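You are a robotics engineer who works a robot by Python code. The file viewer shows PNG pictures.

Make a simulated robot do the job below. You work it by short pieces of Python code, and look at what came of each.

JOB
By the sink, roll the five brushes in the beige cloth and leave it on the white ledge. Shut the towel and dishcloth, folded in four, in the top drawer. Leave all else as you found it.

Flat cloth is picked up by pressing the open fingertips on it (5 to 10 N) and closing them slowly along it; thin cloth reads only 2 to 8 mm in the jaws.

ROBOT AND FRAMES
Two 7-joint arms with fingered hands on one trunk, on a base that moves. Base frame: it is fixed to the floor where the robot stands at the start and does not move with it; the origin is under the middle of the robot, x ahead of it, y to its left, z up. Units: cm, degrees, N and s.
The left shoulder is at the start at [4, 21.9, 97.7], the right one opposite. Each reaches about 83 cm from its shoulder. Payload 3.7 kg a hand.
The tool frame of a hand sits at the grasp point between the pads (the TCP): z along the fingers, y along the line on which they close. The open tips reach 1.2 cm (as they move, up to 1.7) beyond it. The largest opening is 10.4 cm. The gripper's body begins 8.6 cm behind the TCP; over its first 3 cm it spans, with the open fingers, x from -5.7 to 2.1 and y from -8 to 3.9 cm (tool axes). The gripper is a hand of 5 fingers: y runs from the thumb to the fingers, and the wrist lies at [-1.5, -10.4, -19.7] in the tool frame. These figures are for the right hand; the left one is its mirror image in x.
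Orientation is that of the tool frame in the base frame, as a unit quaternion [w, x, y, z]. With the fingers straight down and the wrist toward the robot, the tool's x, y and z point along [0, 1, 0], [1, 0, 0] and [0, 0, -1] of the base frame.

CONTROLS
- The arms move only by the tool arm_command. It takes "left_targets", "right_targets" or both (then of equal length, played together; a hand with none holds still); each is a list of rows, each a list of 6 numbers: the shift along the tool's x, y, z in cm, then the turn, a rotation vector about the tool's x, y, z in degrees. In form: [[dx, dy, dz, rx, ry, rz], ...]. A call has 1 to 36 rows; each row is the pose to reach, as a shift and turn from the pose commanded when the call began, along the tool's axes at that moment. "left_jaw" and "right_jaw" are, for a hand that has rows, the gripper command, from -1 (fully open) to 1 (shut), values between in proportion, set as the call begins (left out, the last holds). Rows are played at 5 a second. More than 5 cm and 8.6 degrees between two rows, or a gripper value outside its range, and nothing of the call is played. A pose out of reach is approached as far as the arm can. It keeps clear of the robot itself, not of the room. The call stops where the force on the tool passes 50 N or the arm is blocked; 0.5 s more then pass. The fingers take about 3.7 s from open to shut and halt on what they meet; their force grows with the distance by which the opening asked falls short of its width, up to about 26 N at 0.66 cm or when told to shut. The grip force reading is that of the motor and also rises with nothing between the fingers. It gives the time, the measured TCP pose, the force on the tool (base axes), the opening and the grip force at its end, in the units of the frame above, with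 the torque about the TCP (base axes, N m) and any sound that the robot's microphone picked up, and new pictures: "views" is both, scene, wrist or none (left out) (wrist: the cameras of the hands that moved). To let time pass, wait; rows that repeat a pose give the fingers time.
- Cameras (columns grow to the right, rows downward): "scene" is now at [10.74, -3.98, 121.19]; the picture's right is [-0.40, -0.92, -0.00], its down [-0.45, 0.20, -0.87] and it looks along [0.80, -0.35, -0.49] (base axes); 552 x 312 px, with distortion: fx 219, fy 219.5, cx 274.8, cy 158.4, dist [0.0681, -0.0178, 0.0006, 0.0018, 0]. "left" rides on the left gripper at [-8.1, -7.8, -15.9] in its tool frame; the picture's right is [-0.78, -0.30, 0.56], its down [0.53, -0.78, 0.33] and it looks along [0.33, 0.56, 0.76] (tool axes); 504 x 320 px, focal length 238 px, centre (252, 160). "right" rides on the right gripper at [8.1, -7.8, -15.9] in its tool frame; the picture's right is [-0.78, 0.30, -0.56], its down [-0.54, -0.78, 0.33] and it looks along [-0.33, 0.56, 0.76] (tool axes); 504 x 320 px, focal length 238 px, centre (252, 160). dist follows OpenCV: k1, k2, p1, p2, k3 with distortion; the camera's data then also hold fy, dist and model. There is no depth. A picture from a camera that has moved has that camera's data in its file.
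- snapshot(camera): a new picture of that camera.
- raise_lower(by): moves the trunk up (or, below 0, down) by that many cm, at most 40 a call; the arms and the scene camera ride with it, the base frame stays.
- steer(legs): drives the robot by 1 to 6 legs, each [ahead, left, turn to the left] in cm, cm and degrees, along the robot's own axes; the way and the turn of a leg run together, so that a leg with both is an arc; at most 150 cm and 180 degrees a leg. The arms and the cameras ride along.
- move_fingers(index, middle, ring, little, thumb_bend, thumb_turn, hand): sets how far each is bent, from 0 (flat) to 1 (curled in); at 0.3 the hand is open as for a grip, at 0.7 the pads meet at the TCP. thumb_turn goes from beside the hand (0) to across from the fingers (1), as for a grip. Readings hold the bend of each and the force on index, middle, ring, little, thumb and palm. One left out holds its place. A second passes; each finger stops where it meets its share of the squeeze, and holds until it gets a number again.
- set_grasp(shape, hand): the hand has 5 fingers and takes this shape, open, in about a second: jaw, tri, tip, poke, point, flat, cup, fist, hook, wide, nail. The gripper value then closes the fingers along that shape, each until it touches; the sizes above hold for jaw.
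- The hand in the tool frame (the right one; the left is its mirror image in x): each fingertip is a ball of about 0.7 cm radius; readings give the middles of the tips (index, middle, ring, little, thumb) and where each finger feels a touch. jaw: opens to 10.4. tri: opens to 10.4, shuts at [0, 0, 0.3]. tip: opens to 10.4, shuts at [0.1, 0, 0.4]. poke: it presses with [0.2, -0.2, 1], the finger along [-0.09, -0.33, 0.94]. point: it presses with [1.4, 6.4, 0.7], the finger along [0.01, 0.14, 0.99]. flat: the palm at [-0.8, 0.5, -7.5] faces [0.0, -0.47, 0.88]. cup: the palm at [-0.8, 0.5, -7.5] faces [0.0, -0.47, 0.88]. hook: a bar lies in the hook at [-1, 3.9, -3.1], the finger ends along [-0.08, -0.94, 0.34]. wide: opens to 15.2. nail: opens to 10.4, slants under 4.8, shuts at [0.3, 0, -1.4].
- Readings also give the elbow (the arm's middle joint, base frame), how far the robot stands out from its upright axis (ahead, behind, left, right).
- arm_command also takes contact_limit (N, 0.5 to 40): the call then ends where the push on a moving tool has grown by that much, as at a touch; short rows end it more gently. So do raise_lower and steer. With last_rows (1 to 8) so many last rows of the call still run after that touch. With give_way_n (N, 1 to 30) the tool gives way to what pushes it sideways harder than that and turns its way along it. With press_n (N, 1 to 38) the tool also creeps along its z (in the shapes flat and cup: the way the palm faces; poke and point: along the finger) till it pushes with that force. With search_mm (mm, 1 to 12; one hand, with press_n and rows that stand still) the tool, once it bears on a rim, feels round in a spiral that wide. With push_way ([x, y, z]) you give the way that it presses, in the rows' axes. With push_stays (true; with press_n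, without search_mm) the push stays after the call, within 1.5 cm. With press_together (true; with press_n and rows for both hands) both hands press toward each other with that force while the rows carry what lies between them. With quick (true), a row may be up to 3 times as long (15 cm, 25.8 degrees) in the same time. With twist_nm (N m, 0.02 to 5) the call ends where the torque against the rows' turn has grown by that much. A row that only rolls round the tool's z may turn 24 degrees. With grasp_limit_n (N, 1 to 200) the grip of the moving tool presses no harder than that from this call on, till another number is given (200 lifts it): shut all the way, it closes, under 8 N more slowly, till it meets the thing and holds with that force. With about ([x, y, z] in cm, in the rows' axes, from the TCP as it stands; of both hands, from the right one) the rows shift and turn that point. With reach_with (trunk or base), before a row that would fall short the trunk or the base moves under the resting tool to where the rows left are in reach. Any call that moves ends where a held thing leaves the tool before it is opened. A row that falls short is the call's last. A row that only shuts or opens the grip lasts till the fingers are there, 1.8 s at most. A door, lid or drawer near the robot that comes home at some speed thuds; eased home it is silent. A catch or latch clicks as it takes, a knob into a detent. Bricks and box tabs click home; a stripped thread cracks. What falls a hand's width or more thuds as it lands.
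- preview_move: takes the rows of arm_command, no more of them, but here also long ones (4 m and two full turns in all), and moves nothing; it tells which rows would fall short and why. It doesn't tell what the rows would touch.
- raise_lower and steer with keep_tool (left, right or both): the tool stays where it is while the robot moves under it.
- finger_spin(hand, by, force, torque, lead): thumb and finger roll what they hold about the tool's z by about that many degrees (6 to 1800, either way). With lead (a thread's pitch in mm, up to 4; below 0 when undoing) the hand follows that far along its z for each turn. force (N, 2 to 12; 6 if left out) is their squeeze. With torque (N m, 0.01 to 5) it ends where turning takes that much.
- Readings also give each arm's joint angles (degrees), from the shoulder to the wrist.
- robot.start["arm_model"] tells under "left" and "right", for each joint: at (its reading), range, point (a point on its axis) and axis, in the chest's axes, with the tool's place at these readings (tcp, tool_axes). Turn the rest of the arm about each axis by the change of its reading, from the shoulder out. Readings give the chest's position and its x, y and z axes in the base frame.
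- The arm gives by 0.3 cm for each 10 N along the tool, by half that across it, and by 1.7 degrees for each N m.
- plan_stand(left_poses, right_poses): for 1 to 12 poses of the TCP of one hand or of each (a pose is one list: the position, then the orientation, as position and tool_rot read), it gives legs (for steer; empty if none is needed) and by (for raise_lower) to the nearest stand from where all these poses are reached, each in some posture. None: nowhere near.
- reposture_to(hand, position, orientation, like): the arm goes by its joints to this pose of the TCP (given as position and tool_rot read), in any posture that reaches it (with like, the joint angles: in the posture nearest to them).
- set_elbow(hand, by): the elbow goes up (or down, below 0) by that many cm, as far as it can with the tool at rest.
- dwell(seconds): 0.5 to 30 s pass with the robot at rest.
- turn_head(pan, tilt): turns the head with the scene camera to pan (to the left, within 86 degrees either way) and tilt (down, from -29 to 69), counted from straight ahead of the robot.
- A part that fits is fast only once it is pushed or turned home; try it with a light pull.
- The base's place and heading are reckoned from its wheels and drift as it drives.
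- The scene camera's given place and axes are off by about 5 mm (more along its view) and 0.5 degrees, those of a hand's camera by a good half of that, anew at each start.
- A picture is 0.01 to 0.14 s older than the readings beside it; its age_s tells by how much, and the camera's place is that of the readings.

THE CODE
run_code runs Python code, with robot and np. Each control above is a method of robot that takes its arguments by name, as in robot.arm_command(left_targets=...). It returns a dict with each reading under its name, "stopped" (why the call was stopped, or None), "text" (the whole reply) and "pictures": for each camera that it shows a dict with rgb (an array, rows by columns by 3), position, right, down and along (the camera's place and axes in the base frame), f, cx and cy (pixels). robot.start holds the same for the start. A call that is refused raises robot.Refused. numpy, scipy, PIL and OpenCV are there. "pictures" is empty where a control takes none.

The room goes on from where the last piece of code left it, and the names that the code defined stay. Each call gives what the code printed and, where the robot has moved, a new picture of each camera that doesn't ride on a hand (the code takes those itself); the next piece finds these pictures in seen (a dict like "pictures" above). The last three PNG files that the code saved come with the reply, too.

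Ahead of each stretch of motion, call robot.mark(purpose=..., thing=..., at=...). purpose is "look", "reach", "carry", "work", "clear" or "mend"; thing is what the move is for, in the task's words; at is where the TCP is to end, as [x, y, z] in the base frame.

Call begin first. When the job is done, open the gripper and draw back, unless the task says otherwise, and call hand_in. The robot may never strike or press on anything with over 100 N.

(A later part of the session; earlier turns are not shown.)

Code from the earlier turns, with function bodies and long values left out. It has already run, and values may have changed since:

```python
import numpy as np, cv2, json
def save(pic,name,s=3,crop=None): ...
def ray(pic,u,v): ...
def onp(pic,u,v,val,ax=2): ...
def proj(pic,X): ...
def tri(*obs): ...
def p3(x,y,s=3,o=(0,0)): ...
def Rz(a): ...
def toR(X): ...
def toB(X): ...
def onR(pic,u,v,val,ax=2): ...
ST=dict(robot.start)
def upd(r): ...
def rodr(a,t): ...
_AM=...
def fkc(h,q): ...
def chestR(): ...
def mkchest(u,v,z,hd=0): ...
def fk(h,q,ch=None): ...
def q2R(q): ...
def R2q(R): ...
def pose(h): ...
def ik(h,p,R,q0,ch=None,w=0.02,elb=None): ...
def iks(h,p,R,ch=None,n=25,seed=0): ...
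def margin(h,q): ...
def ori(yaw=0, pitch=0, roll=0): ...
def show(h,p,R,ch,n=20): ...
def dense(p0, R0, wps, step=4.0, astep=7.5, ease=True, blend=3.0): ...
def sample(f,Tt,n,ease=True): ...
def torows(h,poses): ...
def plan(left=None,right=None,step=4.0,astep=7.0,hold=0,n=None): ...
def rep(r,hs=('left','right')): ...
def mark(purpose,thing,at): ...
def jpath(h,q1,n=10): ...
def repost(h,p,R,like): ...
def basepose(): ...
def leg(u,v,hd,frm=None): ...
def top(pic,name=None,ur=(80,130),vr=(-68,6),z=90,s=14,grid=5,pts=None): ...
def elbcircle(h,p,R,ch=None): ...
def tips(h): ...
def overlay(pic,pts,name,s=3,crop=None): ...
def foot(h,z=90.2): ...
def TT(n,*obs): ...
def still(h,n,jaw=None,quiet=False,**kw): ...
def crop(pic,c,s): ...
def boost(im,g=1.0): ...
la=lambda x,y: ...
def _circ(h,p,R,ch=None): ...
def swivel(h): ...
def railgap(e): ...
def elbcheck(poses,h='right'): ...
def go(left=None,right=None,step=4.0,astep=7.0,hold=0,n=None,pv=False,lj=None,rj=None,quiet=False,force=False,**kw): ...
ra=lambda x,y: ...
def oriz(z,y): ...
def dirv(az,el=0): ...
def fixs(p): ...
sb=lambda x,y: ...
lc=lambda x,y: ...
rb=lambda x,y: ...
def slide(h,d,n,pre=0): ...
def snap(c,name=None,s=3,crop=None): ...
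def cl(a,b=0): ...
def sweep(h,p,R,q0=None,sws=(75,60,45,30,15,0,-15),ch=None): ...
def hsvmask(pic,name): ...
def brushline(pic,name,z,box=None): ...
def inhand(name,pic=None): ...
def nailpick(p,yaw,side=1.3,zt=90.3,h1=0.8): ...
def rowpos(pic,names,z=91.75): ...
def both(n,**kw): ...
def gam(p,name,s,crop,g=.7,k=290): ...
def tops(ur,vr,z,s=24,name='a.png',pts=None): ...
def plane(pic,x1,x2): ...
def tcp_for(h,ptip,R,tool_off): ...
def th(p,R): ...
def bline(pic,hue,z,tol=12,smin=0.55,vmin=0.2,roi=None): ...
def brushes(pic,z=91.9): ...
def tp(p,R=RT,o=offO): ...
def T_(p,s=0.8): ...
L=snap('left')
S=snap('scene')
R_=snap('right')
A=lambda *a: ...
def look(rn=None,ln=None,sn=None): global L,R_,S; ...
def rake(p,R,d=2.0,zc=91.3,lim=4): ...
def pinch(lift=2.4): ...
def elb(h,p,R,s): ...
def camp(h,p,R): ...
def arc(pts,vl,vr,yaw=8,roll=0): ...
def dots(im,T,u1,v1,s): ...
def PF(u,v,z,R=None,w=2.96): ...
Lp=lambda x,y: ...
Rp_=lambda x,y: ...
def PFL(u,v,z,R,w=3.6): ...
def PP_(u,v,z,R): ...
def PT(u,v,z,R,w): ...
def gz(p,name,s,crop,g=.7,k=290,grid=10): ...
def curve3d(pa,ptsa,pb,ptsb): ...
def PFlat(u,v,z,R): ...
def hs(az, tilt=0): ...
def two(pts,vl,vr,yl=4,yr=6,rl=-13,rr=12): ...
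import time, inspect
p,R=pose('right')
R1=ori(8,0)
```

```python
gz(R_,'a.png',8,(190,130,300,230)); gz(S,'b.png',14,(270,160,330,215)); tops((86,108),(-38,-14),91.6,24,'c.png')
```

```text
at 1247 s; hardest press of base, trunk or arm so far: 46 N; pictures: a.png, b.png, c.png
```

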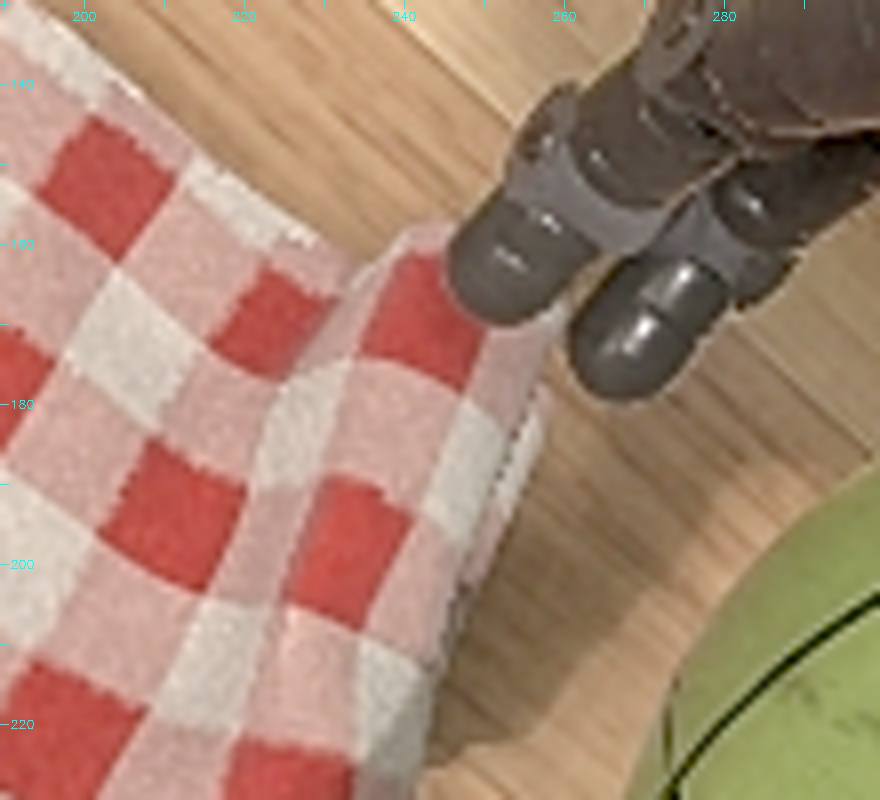

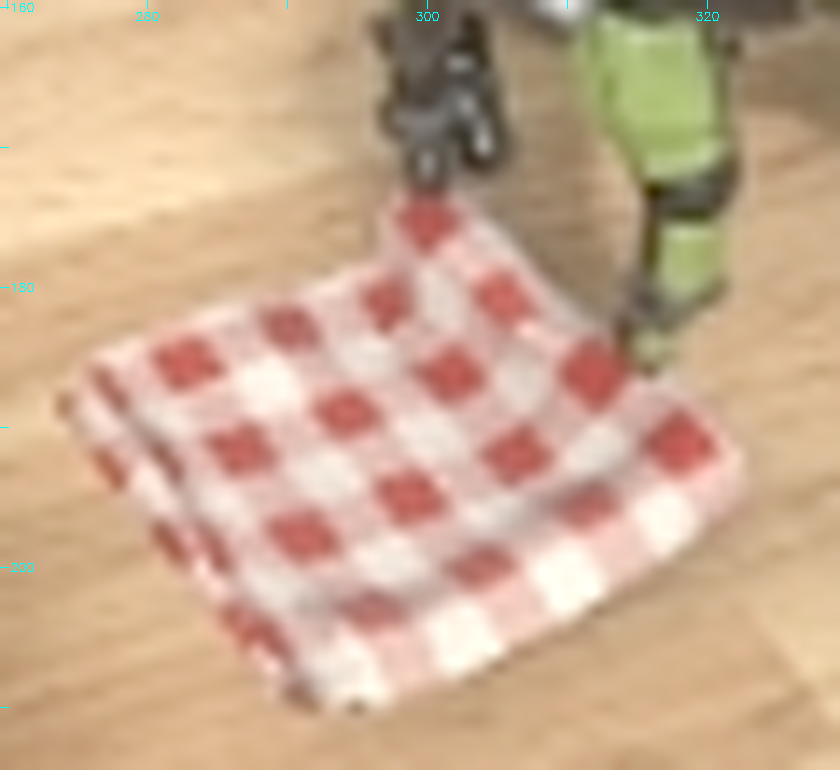

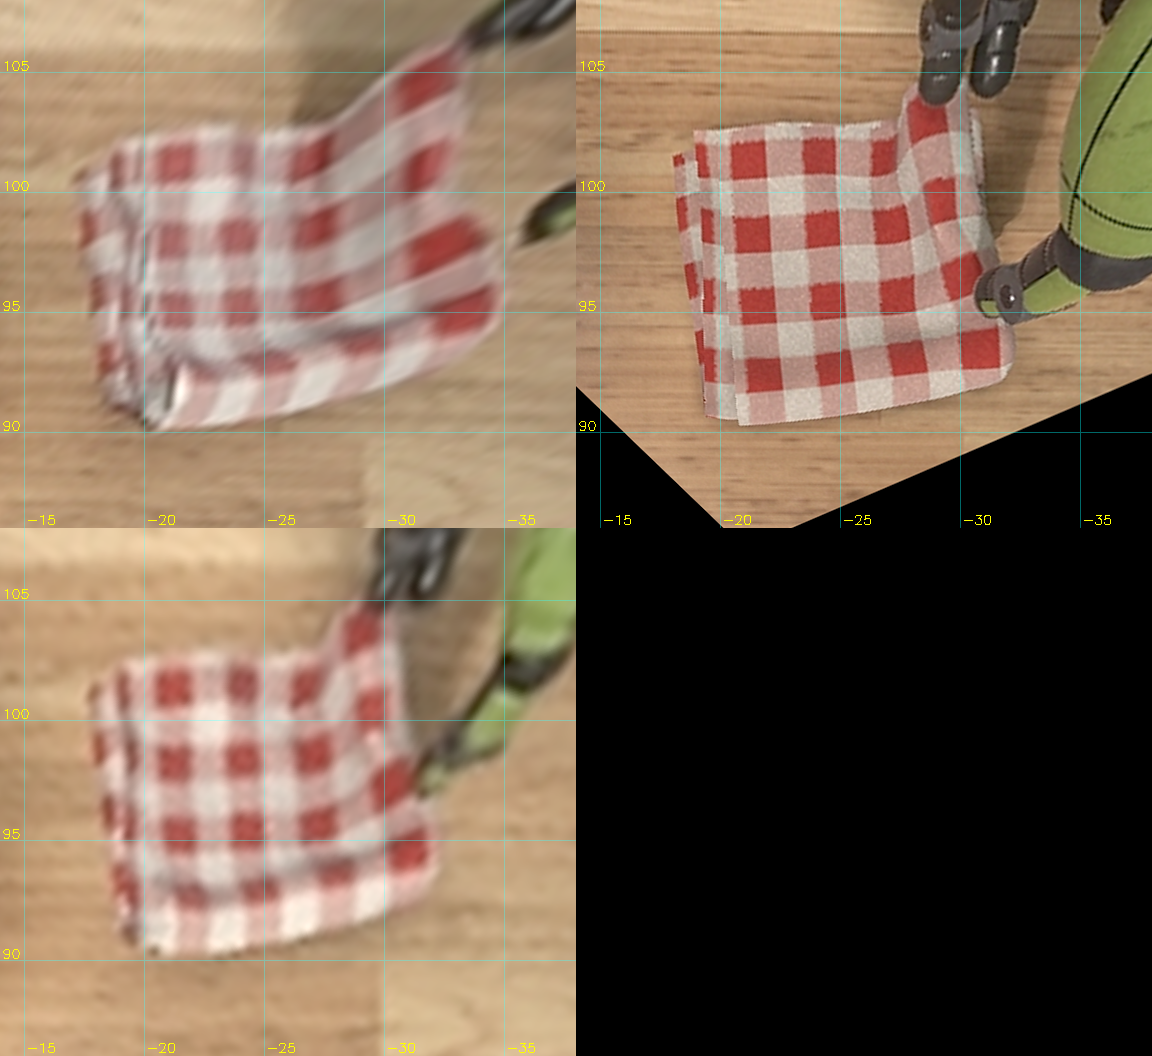

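```python
l=proj(L,A(104.6,-31.8,91.6)); print(l)
TT('corner sq',(R_,243,169),(S,300,175.4),(L,*l[:2]))
l=proj(L,A(100.8,-31.7,91.6)); TT('2nd sq',(R_,233,198),(S,305.5,180.7),(L,*l[:2]))
l=proj(L,A(95,-33.2,91.6)); r_=proj(R_,A(93.5,-31,91.6)); TT('near sq',(R_,*r_[:2]),(S,318,191),(L,*l[:2]))
l=proj(L,A(93,-21.8,91.6)); r_=proj(R_,A(92.5,-21.9,91.6)); TT('near left sq',(R_,*r_[:2]),(S,296,203),(L,*l[:2]))
```

```text
[[268.4 138.6]]
Traceback (most recent call last):
  File "code384", line 2, in <module>
    TT('corner sq',(R_,243,169),(S,300,175.4),(L,*l[:2]))
    ~~^^^^^^^^^^^^^^^^^^^^^^^^^^^^^^^^^^^^^^^^^^^^^^^^^^^
  File "code19", line 3, in TT
    X,e=tri(*obs); print(n,toR(X),e); return toR(X)
        ~~~^^^^^^
  File "code3", line 23, in tri
    for pic,u,v in obs:
        ^^^^^^^
ValueError: not enough values to unpack (expected 3, got 2)
at 1247 s; hardest press of base, trunk or arm so far: 46 N; pictures: none, as the robot has not moved
```

```python
pj=lambda pic,*x: tuple(proj(pic,A(*x))[0])
TT('corner sq',(R_,243,169),(S,300,175.4),(L,*pj(L,104.6,-31.8,91.6)))
TT('2nd sq',(R_,233,198),(S,305.5,180.7),(L,*pj(L,100.8,-31.7,91.6)))
TT('near sq',(R_,*pj(R_,93.5,-31,91.6)),(S,318,191),(L,*pj(L,95,-33.2,91.6)))
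TT('near left sq',(R_,*pj(R_,92.5,-21.9,91.6)),(S,296,203),(L,*pj(L,93,-21.8,91.6)))
```

```text
corner sq [113.4 -29.6  83.3] [4.26, 4.5, 8.2]
2nd sq [107.7 -29.5  84.7] [4.67, 4.04, 8.16]
near sq [ 94.  -20.5  95.9] [2.94, 8.08, 5.81]
near left sq [ 92.7 -12.7  94.6] [2.5, 8.06, 6.54]
at 1247 s; hardest press of base, trunk or arm so far: 46 N; pictures: none, as the robot has not moved
```

```python
pj=lambda pic,*x: tuple(proj(pic,toB(A(*x)))[0])
TT('corner sq',(R_,243,169),(S,300,175.4),(L,*pj(L,104.6,-31.8,91.6)))
TT('2nd sq',(R_,233,198),(S,305.5,180.7),(L,*pj(L,100.8,-31.7,91.6)))
TT('near sq',(R_,*pj(R_,93.5,-31,91.6)),(S,318,191),(L,*pj(L,95,-33.2,91.6)))
TT('near left sq',(R_,*pj(R_,92.5,-21.9,91.6)),(S,296,203),(L,*pj(L,93,-21.8,91.6)))
```

```text
corner sq [101.6 -27.8  93.9] [0.05, 0.06, 0.07]
2nd sq [ 98.7 -28.5  93.5] [0.03, 0.15, 0.16]
near sq [ 93.2 -30.   93.4] [0.17, 0.13, 0.05]
near left sq [ 92.7 -21.8  91.7] [0.22, 0.08, 0.27]
at 1247 s; hardest press of base, trunk or arm so far: 46 N; pictures: none, as the robot has not moved
```

```python
mark('work','dishcloth',A(97.9,-28.9,92.4))
go(right=[(A(97.7,-28.2,94.9),R1,1.0),(A(97.9,-28.9,92.0),R1,0.6)],contact_limit=3)
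print(np.round(tips('right'),1))
look(); gam(R_,'a.png',2,(0,0,504,320)); tops((86,108),(-38,-14),91.6,24,'c.png')
```

```text
t 1249.5 stopped: stopped in row 8 (right hand): the force on the tool changed by as much as was asked; the commanded pose now lies on the row's line, as far along as the tool got
  right [ 98.  -28.7  92.8] z [0.0, -0.0, -1.0] yaw 8 F [-0.3 -0.   0.9] w 5.64 gf 0.1 ff [0.0, 0.0, 0.0, 0.1, 0.0, 0.1] elb [ 61.  -43.5 116.6] q [ 63.  63. -73.  92.  62. -49.  27.]
[[101.4 -27.3  92.5]
 [101.6 -29.1  92.5]
 [ 97.6 -31.2  98.4]
 [ 97.7 -32.3  99.1]
 [ 94.4 -29.2  92.5]]
at 1250 s; hardest press of base, trunk or arm so far: 46 N; pictures: scene, a.png, c.png
```

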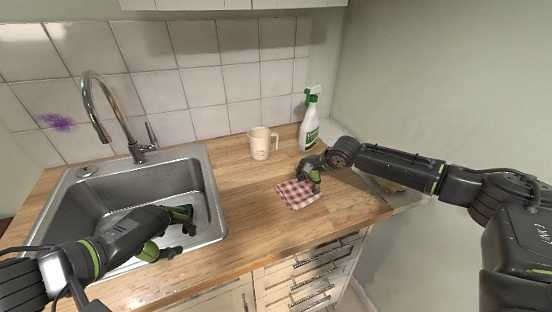

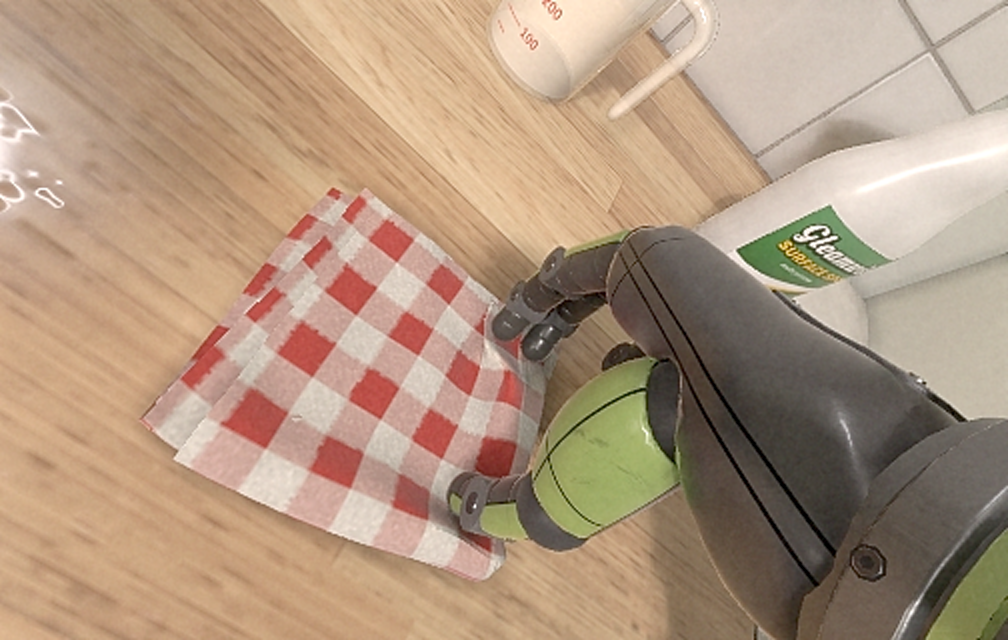

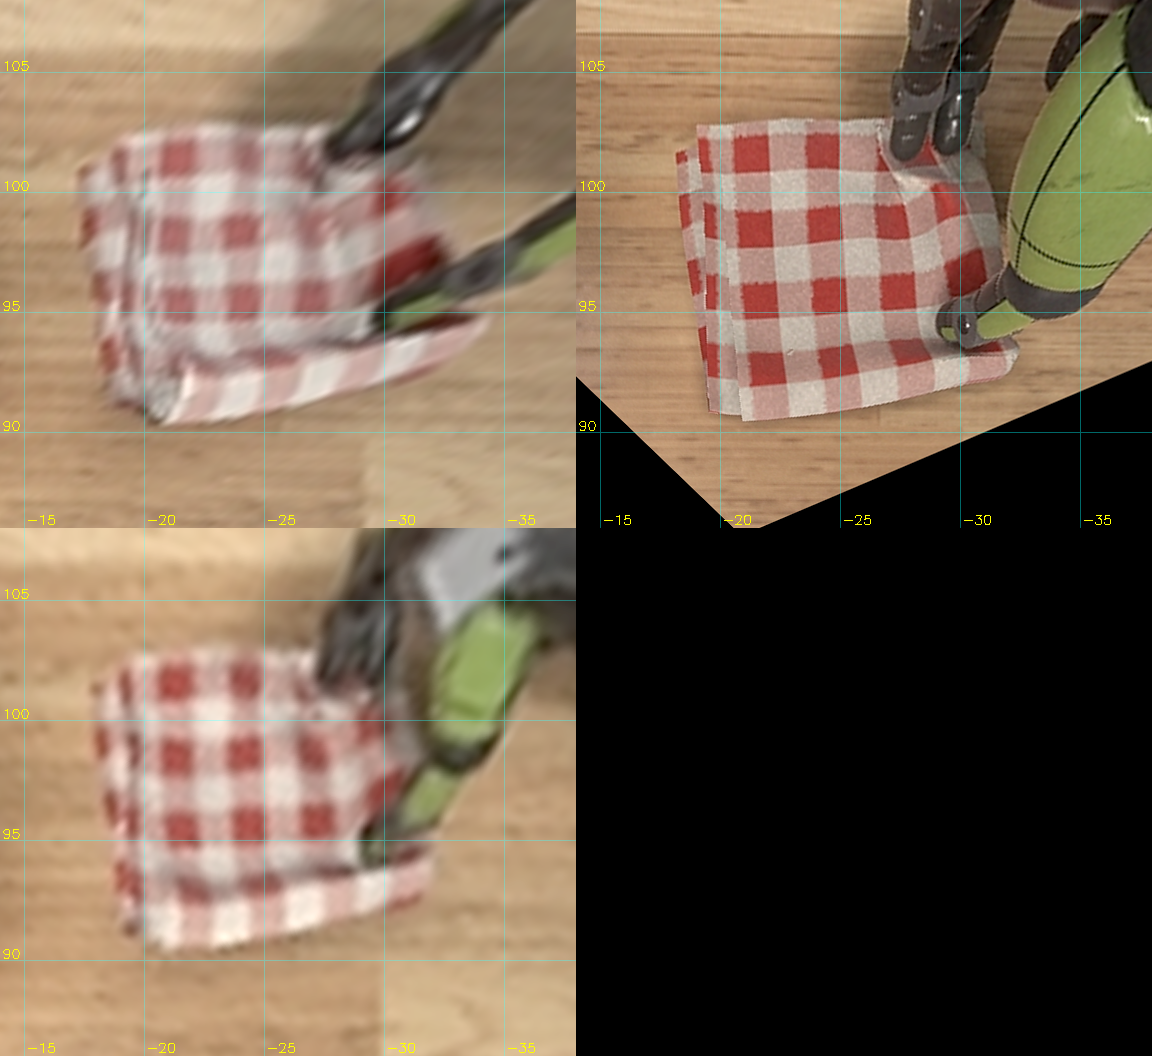

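```python
p,R=pose('right')
mark('carry','dishcloth',A(85.4,-44.6,92.6))
still('right',2,press_n=3,quiet=True)
p,R=pose('right'); print(p)
go(right=[(A(97.0,-33,p[2]),ori(7,0),1.5),(A(91,-41,p[2]),ori(3,0),1.8),(A(88,-43.5,p[2]),ori(1,0),1.5)],press_n=3)
print(np.round(tips('right'),1))
look(); gam(R_,'a.png',2,(0,0,504,320)); tops((76,102),(-56,-28),91.6,22,'c.png')
```

```text
[ 97.9 -28.7  92.8]
t 1253.4 stopped: None
  right [ 88.  -43.5  92.4] z [0.0, 0.0, -1.0] yaw 1 F [ 0.7 -0.1  3.5] w 4.5 gf 0.5 ff [0.0, 0.1, 0.0, 0.0, 0.1, 0.1] elb [ 49.7 -47.6 121.6] q [ 54.  87. -73.  96.  78. -35.  13.]
[[ 90.9 -42.5  91.9]
 [ 90.9 -44.3  92. ]
 [ 87.4 -46.   98.1]
 [ 87.3 -47.1  98.8]
 [ 85.1 -43.5  92. ]]
at 1253 s; hardest press of base, trunk or arm so far: 46 N; pictures: scene, a.png, c.png
```

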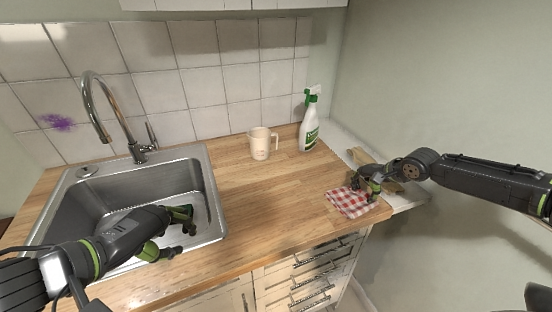

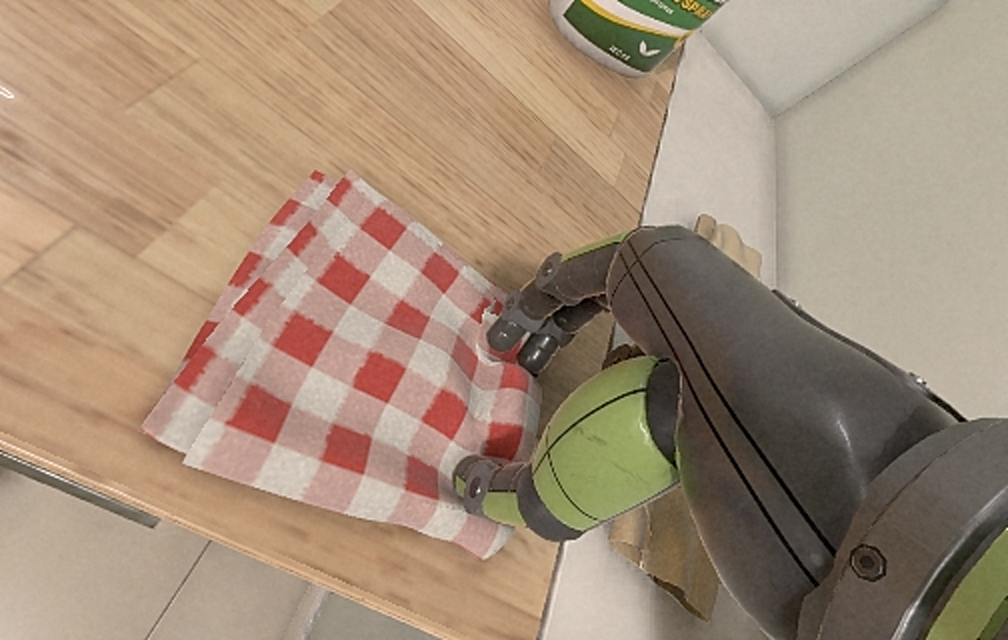

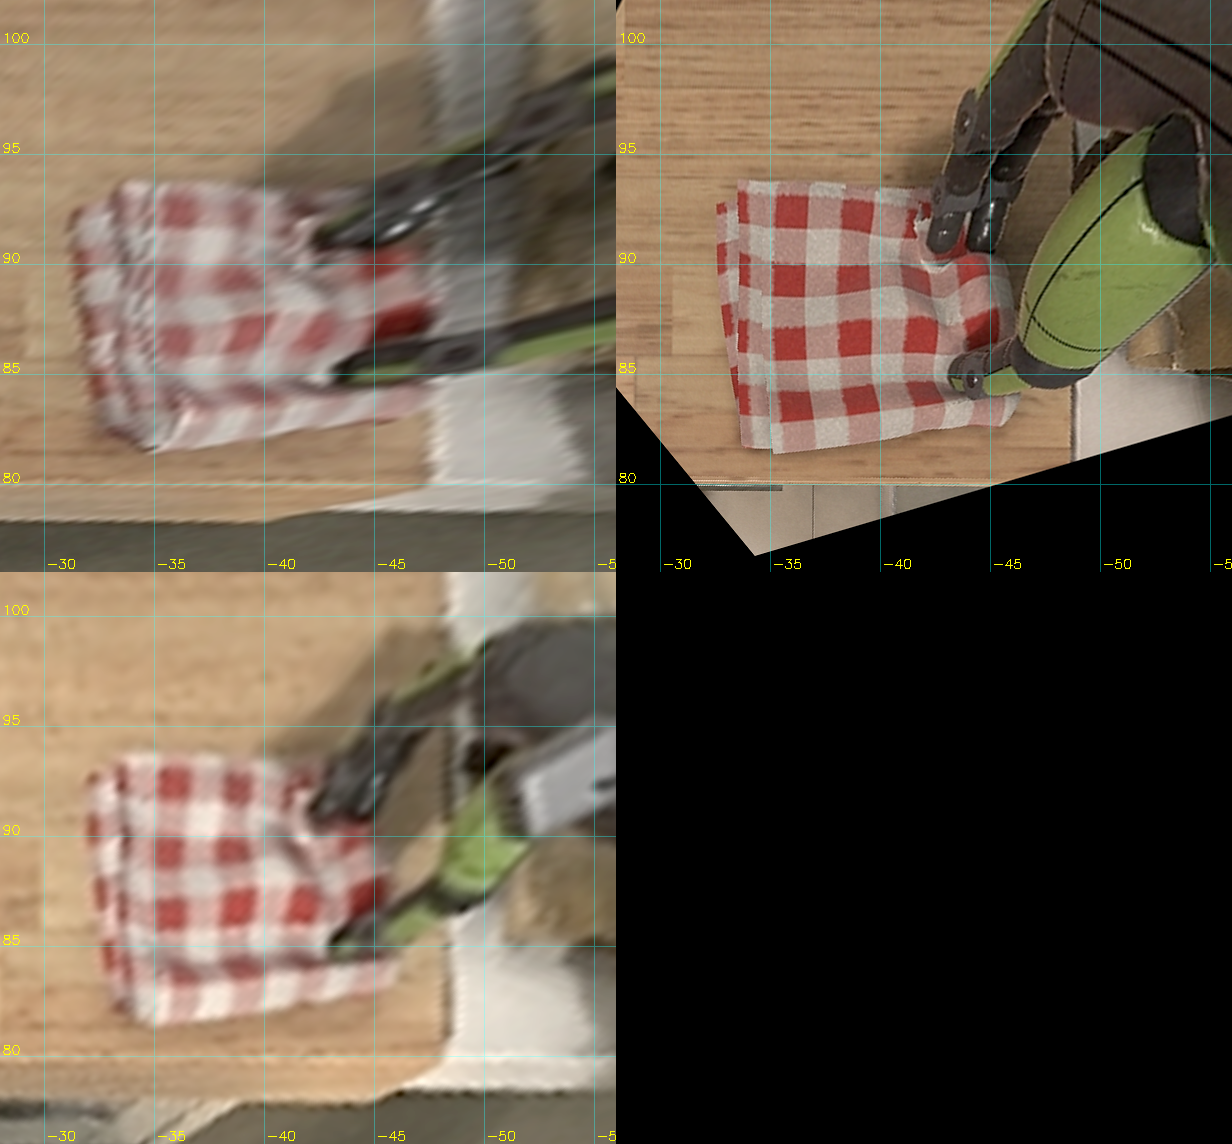

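```python
p,R=pose('right')
go(right=[(A(88.0,-45.6,p[2]),ori(-2,0),0.6)],press_n=2.5,rj=-0.25)
print(np.round(tips('right'),1))
mark('clear','dishcloth',A(84,-42,102))
p,R=pose('right')
go(right=[(p+A(0,0,3),R,1.5),(A(84,-42,102),ori(-5,5),3)])
look(); gam(R_,'a.png',2,(0,0,504,320)); tops((76,102),(-56,-28),91.6,22,'c.png')
```

```text
t 1255.0 stopped: None
  right [ 87.9 -45.6  92.4] z [-0.01, 0.0, -1.0] yaw -2 F [-0.2  0.9  3.1] w 6.66 gf 10.3 ff [0.0, 0.0, 0.0, 0.1, 0.0, 0.0] elb [ 49.6 -47.7 121.6] q [ 54.  87. -72.  93.  78. -36.  14.]
[[ 92.  -45.   91.9]
 [ 91.9 -46.7  92. ]
 [ 87.2 -48.1  98.1]
 [ 87.  -49.3  98.6]
 [ 83.7 -45.5  92.1]]
t 1256.3 stopped: stopped in row 4 (right hand): the held thing left the tool; the commanded pose is now the measured one
  right [ 86.9 -44.7  97. ] z [0.02, -0.0, -1.0] yaw -3 F [-0.1 -0.1  0.2] w 6.3 gf 0.0 ff [0.0, 0.1, 0.0, 0.0, 0.0, 0.1] elb [ 47.5 -47.8 123.4] q [ 56.  92. -69. 100.  77. -40.  18.]
at 1256 s; hardest press of base, trunk or arm so far: 46 N; pictures: scene, a.png, c.png
```

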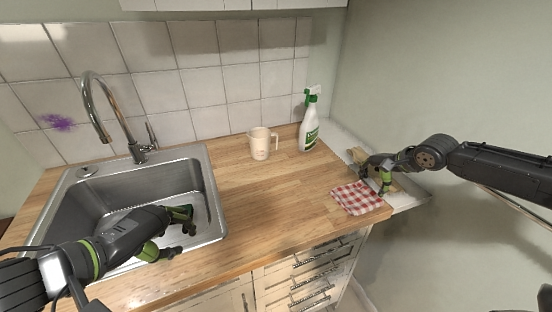

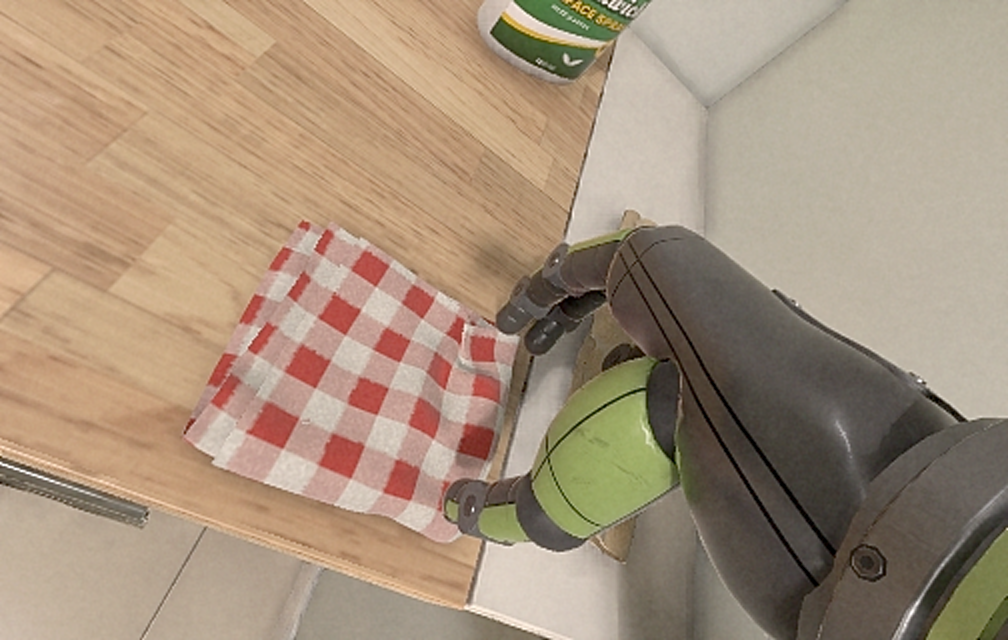

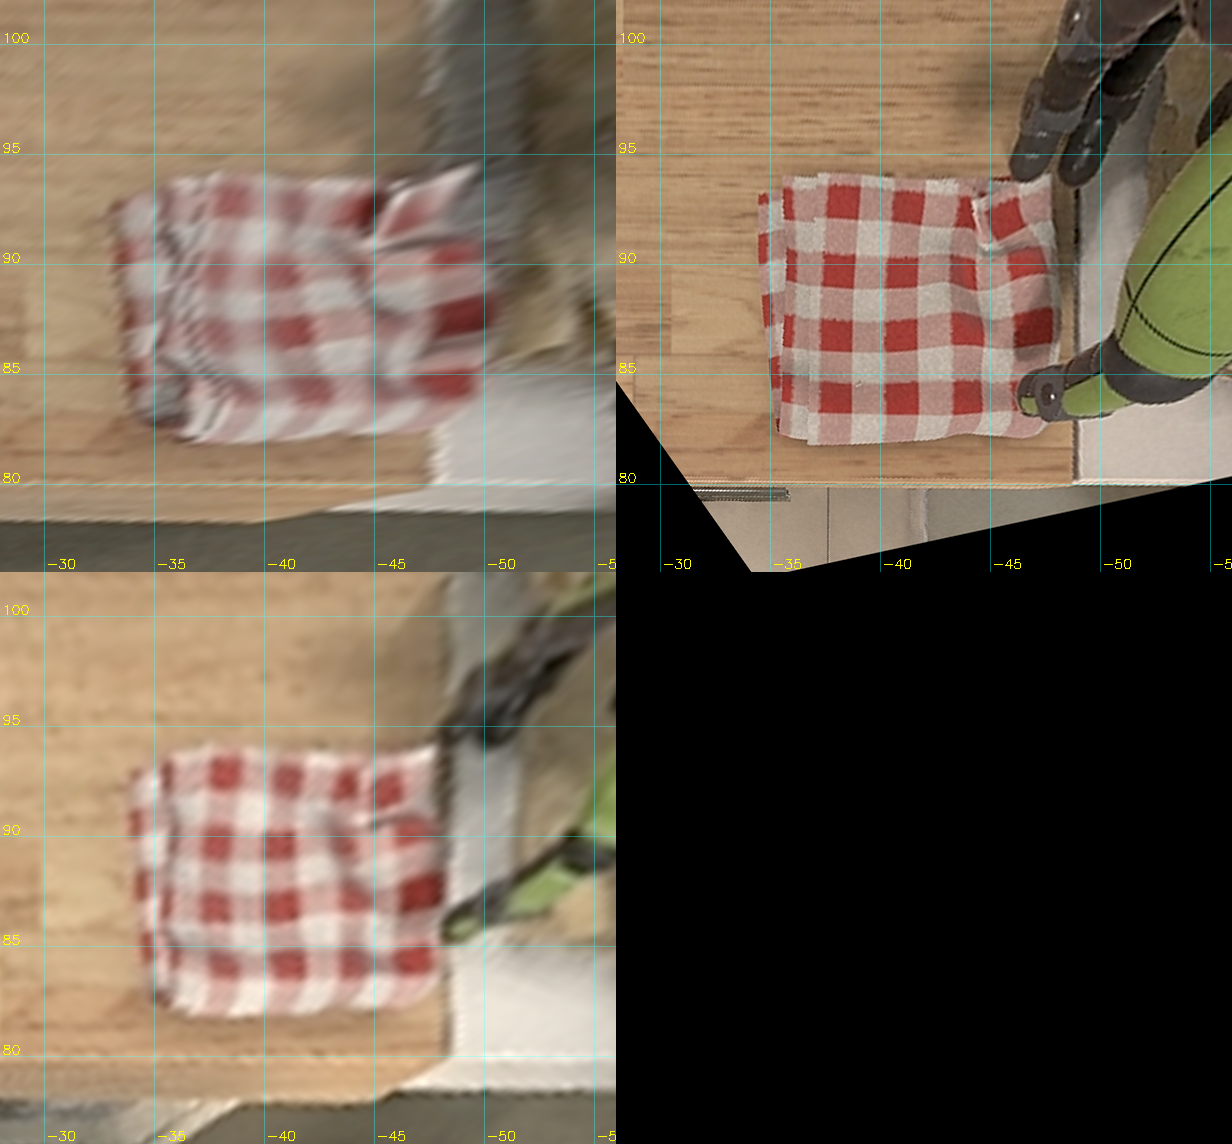

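```python
print(_AM['right']['rng'].T, _AM['left']['rng'].T)
def CH(u,v,hd,z=123.2): 
    C=Rz(np.radians(hd)); return (A(u,v,z)+C@A(0.3,-0.1,0),C)
def marg(h,q):
    r=_AM[h]['rng']; return float(np.min(np.minimum(q-r[:,0],r[:,1]-q)))
qR=np.array(ST['right_joint angles']); qL=np.array(ST['left_joint angles'])
def chain(h,poses,q0,ch):
    q=q0; out=[]
    for p,R in poses:
        q,e=ik(h,p,R,q,ch); out.append((q,e))
    return out
def summ(h,poses,q0,ch):
    o=chain(h,poses,q0,ch); return max(e for q,e in o),min(marg(h,q) for q,e in o),o
for st in [(45,6,0),(45,10,-20),(45,15,-35),(45,25,-45),(45,30,-60)]:
    ch=CH(*st)
    for yr,rr in((-90,45),(-70,30),(-60,20),(-90,30)):
        Rp=[(A(80.5,-29,114),ori(yr,15,rr)),(A(80.5,-18,103),ori(yr,25,rr)),(A(80.5,-6,93),ori(yr,40,rr)),(A(80.5,-2,93),ori(yr,40,rr))]
        e,m,o=summ('right',Rp,qR,ch); print(st,'R',yr,rr,round(e,2),round(m),np.round(o[0][0]),np.round(o[-1][0]))
    for yl,rl in((-90,0),(-70,0)):
        Lp=[(A(101.5,-29,114),ori(yl,15,rl)),(A(101.5,-18,103),ori(yl,25,rl)),(A(101.5,-6,93),ori(yl,40,rl)),(A(101.5,-2,93),ori(yl,40,rl))]
        e,m,o=summ('left',Lp,qL,ch); print(st,'L',yl,rl,round(e,2),round(m),np.round(o[0][0]),np.round(o[-1][0]))
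```

```text
[[ -66.  -23. -147.    2. -164. -115. -172.]
 [ 170.  147.  147.  144.  164.  115.  172.]] [[ -66.  -23. -147.    2. -164. -115. -172.]
 [ 170.  147.  147.  144.  164.  115.  172.]]
(45, 6, 0) R -90 45 26.94 2 [ -44.  121.   47.  142.   54. -113.  170.] [ -64.  145.   50.  142.   47. -110.  170.]
(45, 6, 0) R -70 30 13.87 2 [ 106.   76.  -89.  142.   52. -113.  129.] [  95.  -21. -138.   91.   72. -113.  170.]
(45, 6, 0) R -60 20 22.12 2 [ -1. 145.   1. 142.  68. -59. 141.] [-64. 145.  44. 142.  41. -99. 162.]
(45, 6, 0) R -90 30 26.41 2 [ -38.  127.   45.  142.   71. -113.  170.] [ -64.  145.   53.  139.   61. -110.  170.]
(45, 6, 0) L -90 0 7.41 2 [ 96. -21. -90.  33. 130. -46. -48.] [  64.    9.  -79.   39.  152.  -58. -100.]
(45, 6, 0) L -70 0 5.12 2 [ 97. -21. -90.  39. 107. -38. -14.] [ 49.  18. -61.  69. 117. -30. -72.]
(45, 10, -20) R -90 45 13.5 2 [ 103.   53. -103.  141.   32. -113.  158.] [  85.  -21. -133.   85.   46. -113.  170.]
(45, 10, -20) R -70 30 0.0 2 [  68.   57.  -55.  139.   31. -110.  113.] [  18.    2.  -81.  104.  -69. -113.  100.]
(45, 10, -20) R -60 20 5.72 2 [  74.   58.  -59.  136.   39. -106.  103.] [  93.  -21. -135.  105.   50. -113.  170.]
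(45, 10, -20) R -90 30 10.74 2 [ 114.   46. -107.  133.   53. -113.  154.] [  91.  -21. -132.   88.   63. -113.  170.]
(45, 10, -20) L -90 0 6.95 2 [ 95. -19. -65.   8. 106. -59. -51.] [  65.    9.  -76.    4.  162.  -80. -110.]
(45, 10, -20) L -70 0 0.0 8 [ 91. -15. -63.  26.  77. -52. -14.] [ 32.  35. -42.  89.  94. -24. -50.]
(45, 15, -35) R -90 45 0.0 2 [  60.   35.  -55.  126.    6. -106.  115.] [  25.   -3.  -89.   94.  -65. -113.  117.]
(45, 15, -35) R -70 30 0.0 2 [ 70.  43. -59. 123.  28. -95. 102.] [  34.    2.  -95.  104.  -50. -113.  109.]
(45, 15, -35) R -60 20 0.0 2 [ 76.  44. -63. 120.  36. -93.  91.] [  37.    3.  -96.  107.  -45. -113.  102.]
(45, 15, -35) R -90 30 8.01 2 [  84.   35.  -75.  118.   29. -113.  123.] [  88.  -21. -131.   93.   46. -113.  170.]
(45, 15, -35) L -90 0 9.96 2 [ 94.  -9. -51.   8.  88. -60. -47.] [  61.   20.  -69.    4.  162.  -80. -111.]
(45, 15, -35) L -70 0 0.0 27 [ 91.   4. -72.  42.  74. -51.   3.] [ 33.  55. -54.  98.  42.  -3.  16.]
(45, 25, -45) R -90 45 0.0 8 [ 64.  32. -55. 106.  12. -84. 108.] [  39.    4.  -96.   97.  -49. -107.  125.]
(45, 25, -45) R -70 30 0.0 15 [ 74.  37. -61. 101.  33. -75.  88.] [  43.   10.  -96.  106.  -40. -100.  114.]
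(45, 25, -45) R -60 20 0.0 16 [ 79.  37. -65.  97.  40. -74.  76.] [ 47.  11. -98. 108. -34. -99. 108.]
(45, 25, -45) R -90 30 0.0 2 [ 76.  28. -64.  99.  21. -95. 104.] [  36.   -3.  -88.   92.  -47. -113.  111.]
(45, 25, -45) L -90 0 9.99 2 [ 95.  -4. -75.   8. 108. -51. -42.] [  61.   21.  -65.    4.  162.  -72. -110.]
(45, 25, -45) L -70 0 15.18 2 [ 95.  -8. -70.   8.  82. -45. -13.] [  57.   18.  -52.    4.  162.  -58. -115.]
(45, 30, -60) R -90 45 0.0 22 [ 70.  14. -59.  82.  15. -67. 100.] [ 40.  -1. -94.  89. -47. -89. 125.]
(45, 30, -60) R -70 30 0.0 27 [ 80.  16. -66.  75.  39. -60.  76.] [ 44.   4. -93.  97. -38. -81. 112.]
(45, 30, -60) R -60 20 0.0 28 [ 85.  15. -71.  70.  48. -59.  62.] [ 47.   5. -94.  99. -32. -80. 104.]
(45, 30, -60) R -90 30 0.0 8 [ 82.   9. -69.  74.  24. -77.  96.] [  54.  -11. -105.   84.  -23. -107.  126.]
(45, 30, -60) L -90 0 11.79 2 [ 95.   9. -70.   8. 100. -52. -40.] [  56.   33.  -55.    4.  162.  -74. -111.]
(45, 30, -60) L -70 0 0.0 15 [ 93.   9. -66.  17.  70. -48.  -4.] [  4.  50. -15. 102.  17. -16.  33.]
at 1256 s; hardest press of base, trunk or arm so far: 46 N; pictures: none, as the robot has not moved
```

```python
mark('clear','dishcloth',A(84,-26,112))
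go(right=[(A(85,-40,103),ori(-2,8),3),(A(84,-26,113),ori(0,15,6),4)],rj=0.1)
mark('look','towel',A(84,-26,113))
r=upd(robot.turn_head(pan=0,tilt=69)); look()
gz(S,'a.png',2.5,(0,0,552,312),grid=50)
print(toR(S['position']))
```

```text
t 1258.4 stopped: None
  right [ 84. -26. 113.] z [0.26, 0.1, -0.96] yaw 0 F [-0.1 -0.2  0.5] w 4.66 gf 0.1 ff [0.0, 0.0, 0.0, 0.0, 0.1, 0.1] elb [ 46.2 -47.8 124.7] q [ 66.  94. -52. 136.  66. -57.  52.]
[ 50.3   5.  141.4]
at 1260 s; hardest press of base, trunk or arm so far: 46 N; pictures: scene, a.png
```

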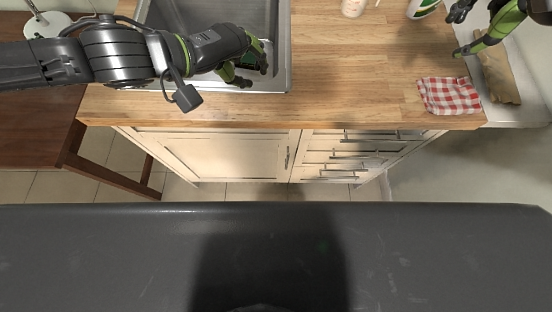

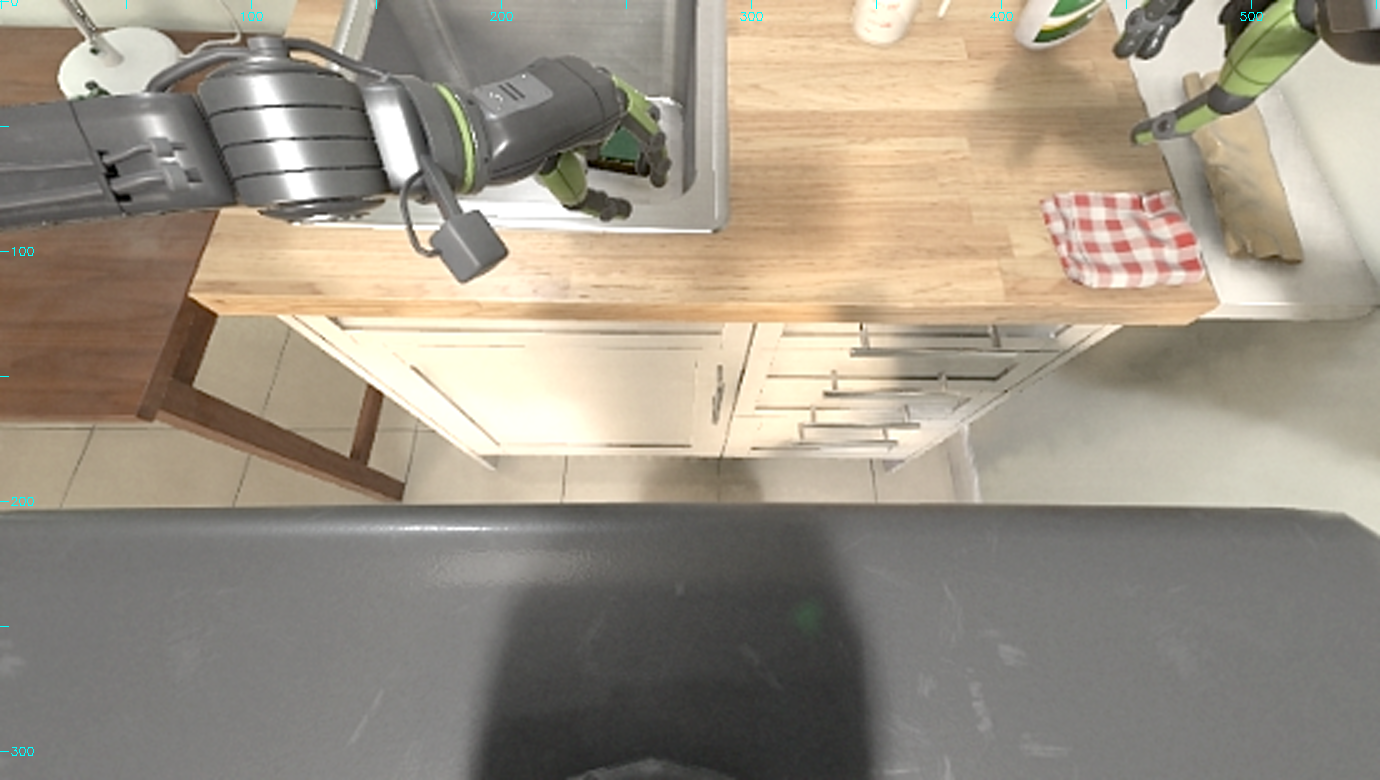

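```python
print('table foot',onR(S,160,199,0),'top corner',[np.round(onR(S,58,167,z),1) for z in (70,75,78)], 'counter left corner',onR(S,76,119,91))
print('cabinet feet',onR(S,197,187,0),onR(S,356,188,0),'wall skirting',onR(S,388,198,0))
print('edge',onR(S,300,123,91),onR(S,450,123,91))
best=[]
for st in [(38,15,-35),(38,20,-45),(38,25,-45),(38,20,-55),(38,28,-55),(40,12,-30),(40,18,-40),(38,15,-50)]:
    ch=CH(*st); res=[]
    for yr,rr in((-80,30),(-70,20),(-70,30),(-60,10),(-60,20),(-75,10)):
        Rp=[(A(80.5,-27,113),ori(yr,15,rr)),(A(80.5,-18,103),ori(yr,20,rr)),(A(80.5,-7,93),ori(yr,35,rr)),(A(80.5,-3,93),ori(yr,35,rr))]
        e,m,o=summ('right',Rp,np.array([70,40,-60,110,25,-80,90.]),ch); res.append(('R',yr,rr,round(e,1),round(m)))
    for yl,rl in((-80,10),(-70,0),(-70,15),(-80,25)):
        Lp=[(A(101.5,-27,113),ori(yl,15,rl)),(A(101.5,-18,103),ori(yl,20,rl)),(A(101.5,-7,93),ori(yl,35,rl)),(A(101.5,-3,93),ori(yl,35,rl))]
        e,m,o=summ('left',Lp,np.array([90,10,-70,45,70,-50,0.]),ch); res.append(('L',yl,rl,round(e,1),round(m)))
    print(st,res)
```

```text
table foot [77.4 77.5  0. ] top corner [array([75. , 76.4, 70. ]), array([73.2, 71.4, 75. ]), array([72.2, 68.4, 78. ])] counter left corner [80.6 55.4 91. ]
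cabinet feet [85.  55.3  0. ] [ 84.3 -48.4   0. ] wall skirting [ 78.  -67.3   0. ]
edge [79.7 -1.9 91. ] [ 79.3 -39.5  91. ]
(38, 15, -35) [('R', -80, 30, 0.0, 2), ('R', -70, 20, 0.0, 2), ('R', -70, 30, 0.0, 4), ('R', -60, 10, 0.0, 2), ('R', -60, 20, 0.0, 5), ('R', -75, 10, 2.6, 2), ('L', -80, 10, 0.0, 11), ('L', -70, 0, 10.4, 2), ('L', -70, 15, 0.0, 25), ('L', -80, 25, 0.0, 28)]
(38, 20, -45) [('R', -80, 30, 0.0, 7), ('R', -70, 20, 0.0, 8), ('R', -70, 30, 0.0, 17), ('R', -60, 10, 0.0, 10), ('R', -60, 20, 0.0, 18), ('R', -75, 10, 0.0, 2), ('L', -80, 10, 0.0, 18), ('L', -70, 0, 11.8, 2), ('L', -70, 15, 0.0, 32), ('L', -80, 25, 0.0, 35)]
(38, 25, -45) [('R', -80, 30, 0.0, 12), ('R', -70, 20, 0.0, 14), ('R', -70, 30, 0.0, 23), ('R', -60, 10, 0.0, 15), ('R', -60, 20, 0.0, 25), ('R', -75, 10, 0.0, 4), ('L', -80, 10, 10.3, 2), ('L', -70, 0, 10.3, 2), ('L', -70, 15, 13.6, 2), ('L', -80, 25, 13.4, 2)]
(38, 20, -55) [('R', -80, 30, 0.0, 4), ('R', -70, 20, 0.0, 4), ('R', -70, 30, 0.0, 11), ('R', -60, 10, 0.0, 5), ('R', -60, 20, 0.0, 12), ('R', -75, 10, 2.4, 2), ('L', -80, 10, 0.0, 48), ('L', -70, 0, 0.0, 46), ('L', -70, 15, 0.0, 42), ('L', -80, 25, 0.0, 42)]
(38, 28, -55) [('R', -80, 30, 0.0, 13), ('R', -70, 20, 0.0, 14), ('R', -70, 30, 0.0, 20), ('R', -60, 10, 0.0, 15), ('R', -60, 20, 0.0, 21), ('R', -75, 10, 0.0, 4), ('L', -80, 10, 11.8, 2), ('L', -70, 0, 11.8, 2), ('L', -70, 15, 15.1, 2), ('L', -80, 25, 0.0, 10)]
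(40, 12, -30) [('R', -80, 30, 3.4, 2), ('R', -70, 20, 0.0, 2), ('R', -70, 30, 0.0, 2), ('R', -60, 10, 0.0, 2), ('R', -60, 20, 0.0, 2), ('R', -75, 10, 3.8, 2), ('L', -80, 10, 0.0, 24), ('L', -70, 0, 0.0, 23), ('L', -70, 15, 0.0, 26), ('L', -80, 25, 0.0, 28)]
(40, 18, -40) [('R', -80, 30, 0.0, 2), ('R', -70, 20, 0.0, 2), ('R', -70, 30, 0.0, 8), ('R', -60, 10, 0.0, 2), ('R', -60, 20, 0.0, 10), ('R', -75, 10, 0.0, 2), ('L', -80, 10, 0.0, 28), ('L', -70, 0, 0.0, 24), ('L', -70, 15, 0.0, 30), ('L', -80, 25, 0.0, 32)]
(38, 15, -50) [('R', -80, 30, 0.0, 2), ('R', -70, 20, 0.0, 2), ('R', -70, 30, 0.0, 8), ('R', -60, 10, 0.0, 2), ('R', -60, 20, 0.0, 9), ('R', -75, 10, 3.4, 2), ('L', -80, 10, 0.0, 50), ('L', -70, 0, 0.0, 50), ('L', -70, 15, 0.0, 41), ('L', -80, 25, 0.0, 42)]
at 1260 s; hardest press of base, trunk or arm so far: 46 N; pictures: none, as the robot has not moved
```

```python
r=upd(robot.turn_head(pan=80,tilt=50)); Sl=r['pictures']['scene']
top(Sl,'a.png',(-40,100),(10,140),0,6,10)
r=upd(robot.turn_head(pan=-86,tilt=30)); look()
gz(S,'b.png',2.5,(0,0,552,312),grid=50)
```

```text
at 1265 s; hardest press of base, trunk or arm so far: 46 N; pictures: scene, a.png, b.png
```

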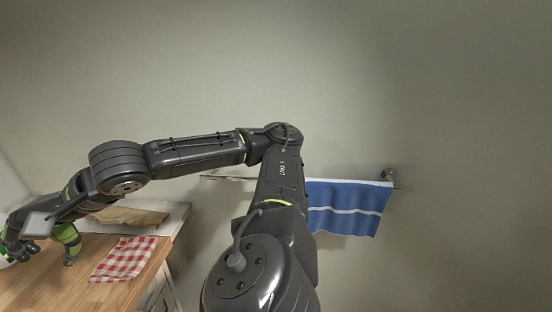

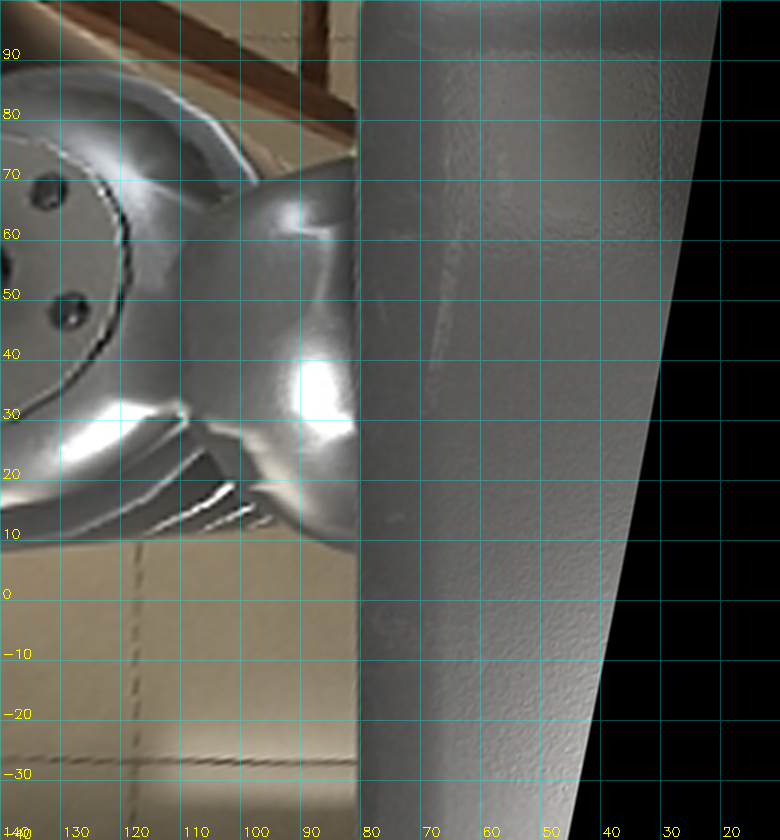

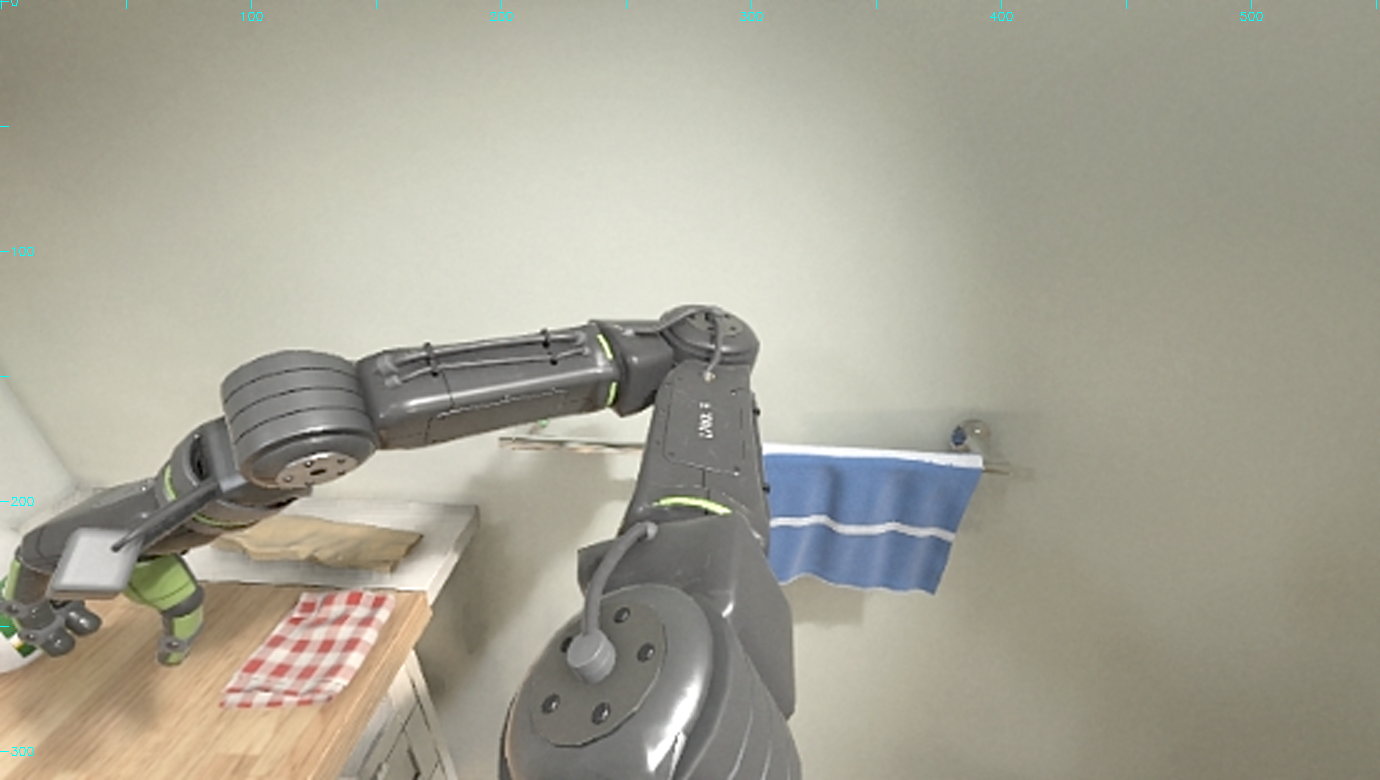

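```python
b=basepose(); print(b)
Rl=ori(0,15,-7); Rr=ori(0,15,7)
pl=A(b[0]+48,b[1]+11,117); pr=A(b[0]+48,b[1]-11,117)
print(camp('left',pl,Rl)-camp('right',pr,Rr))
go(left=[(pl,Rl)],right=[(pr,Rr)],pv=True)
```

```text
(np.float64(42.190817102434195), np.float64(5.9806314239339295), np.float64(0.0))
[0.  9.8 0. ]
swivel, rail gap now, with drift: (86, np.float64(11.0), np.float64(11.0))
8 rows: every row is in reach
at 1265 s; hardest press of base, trunk or arm so far: 46 N; pictures: scene
```

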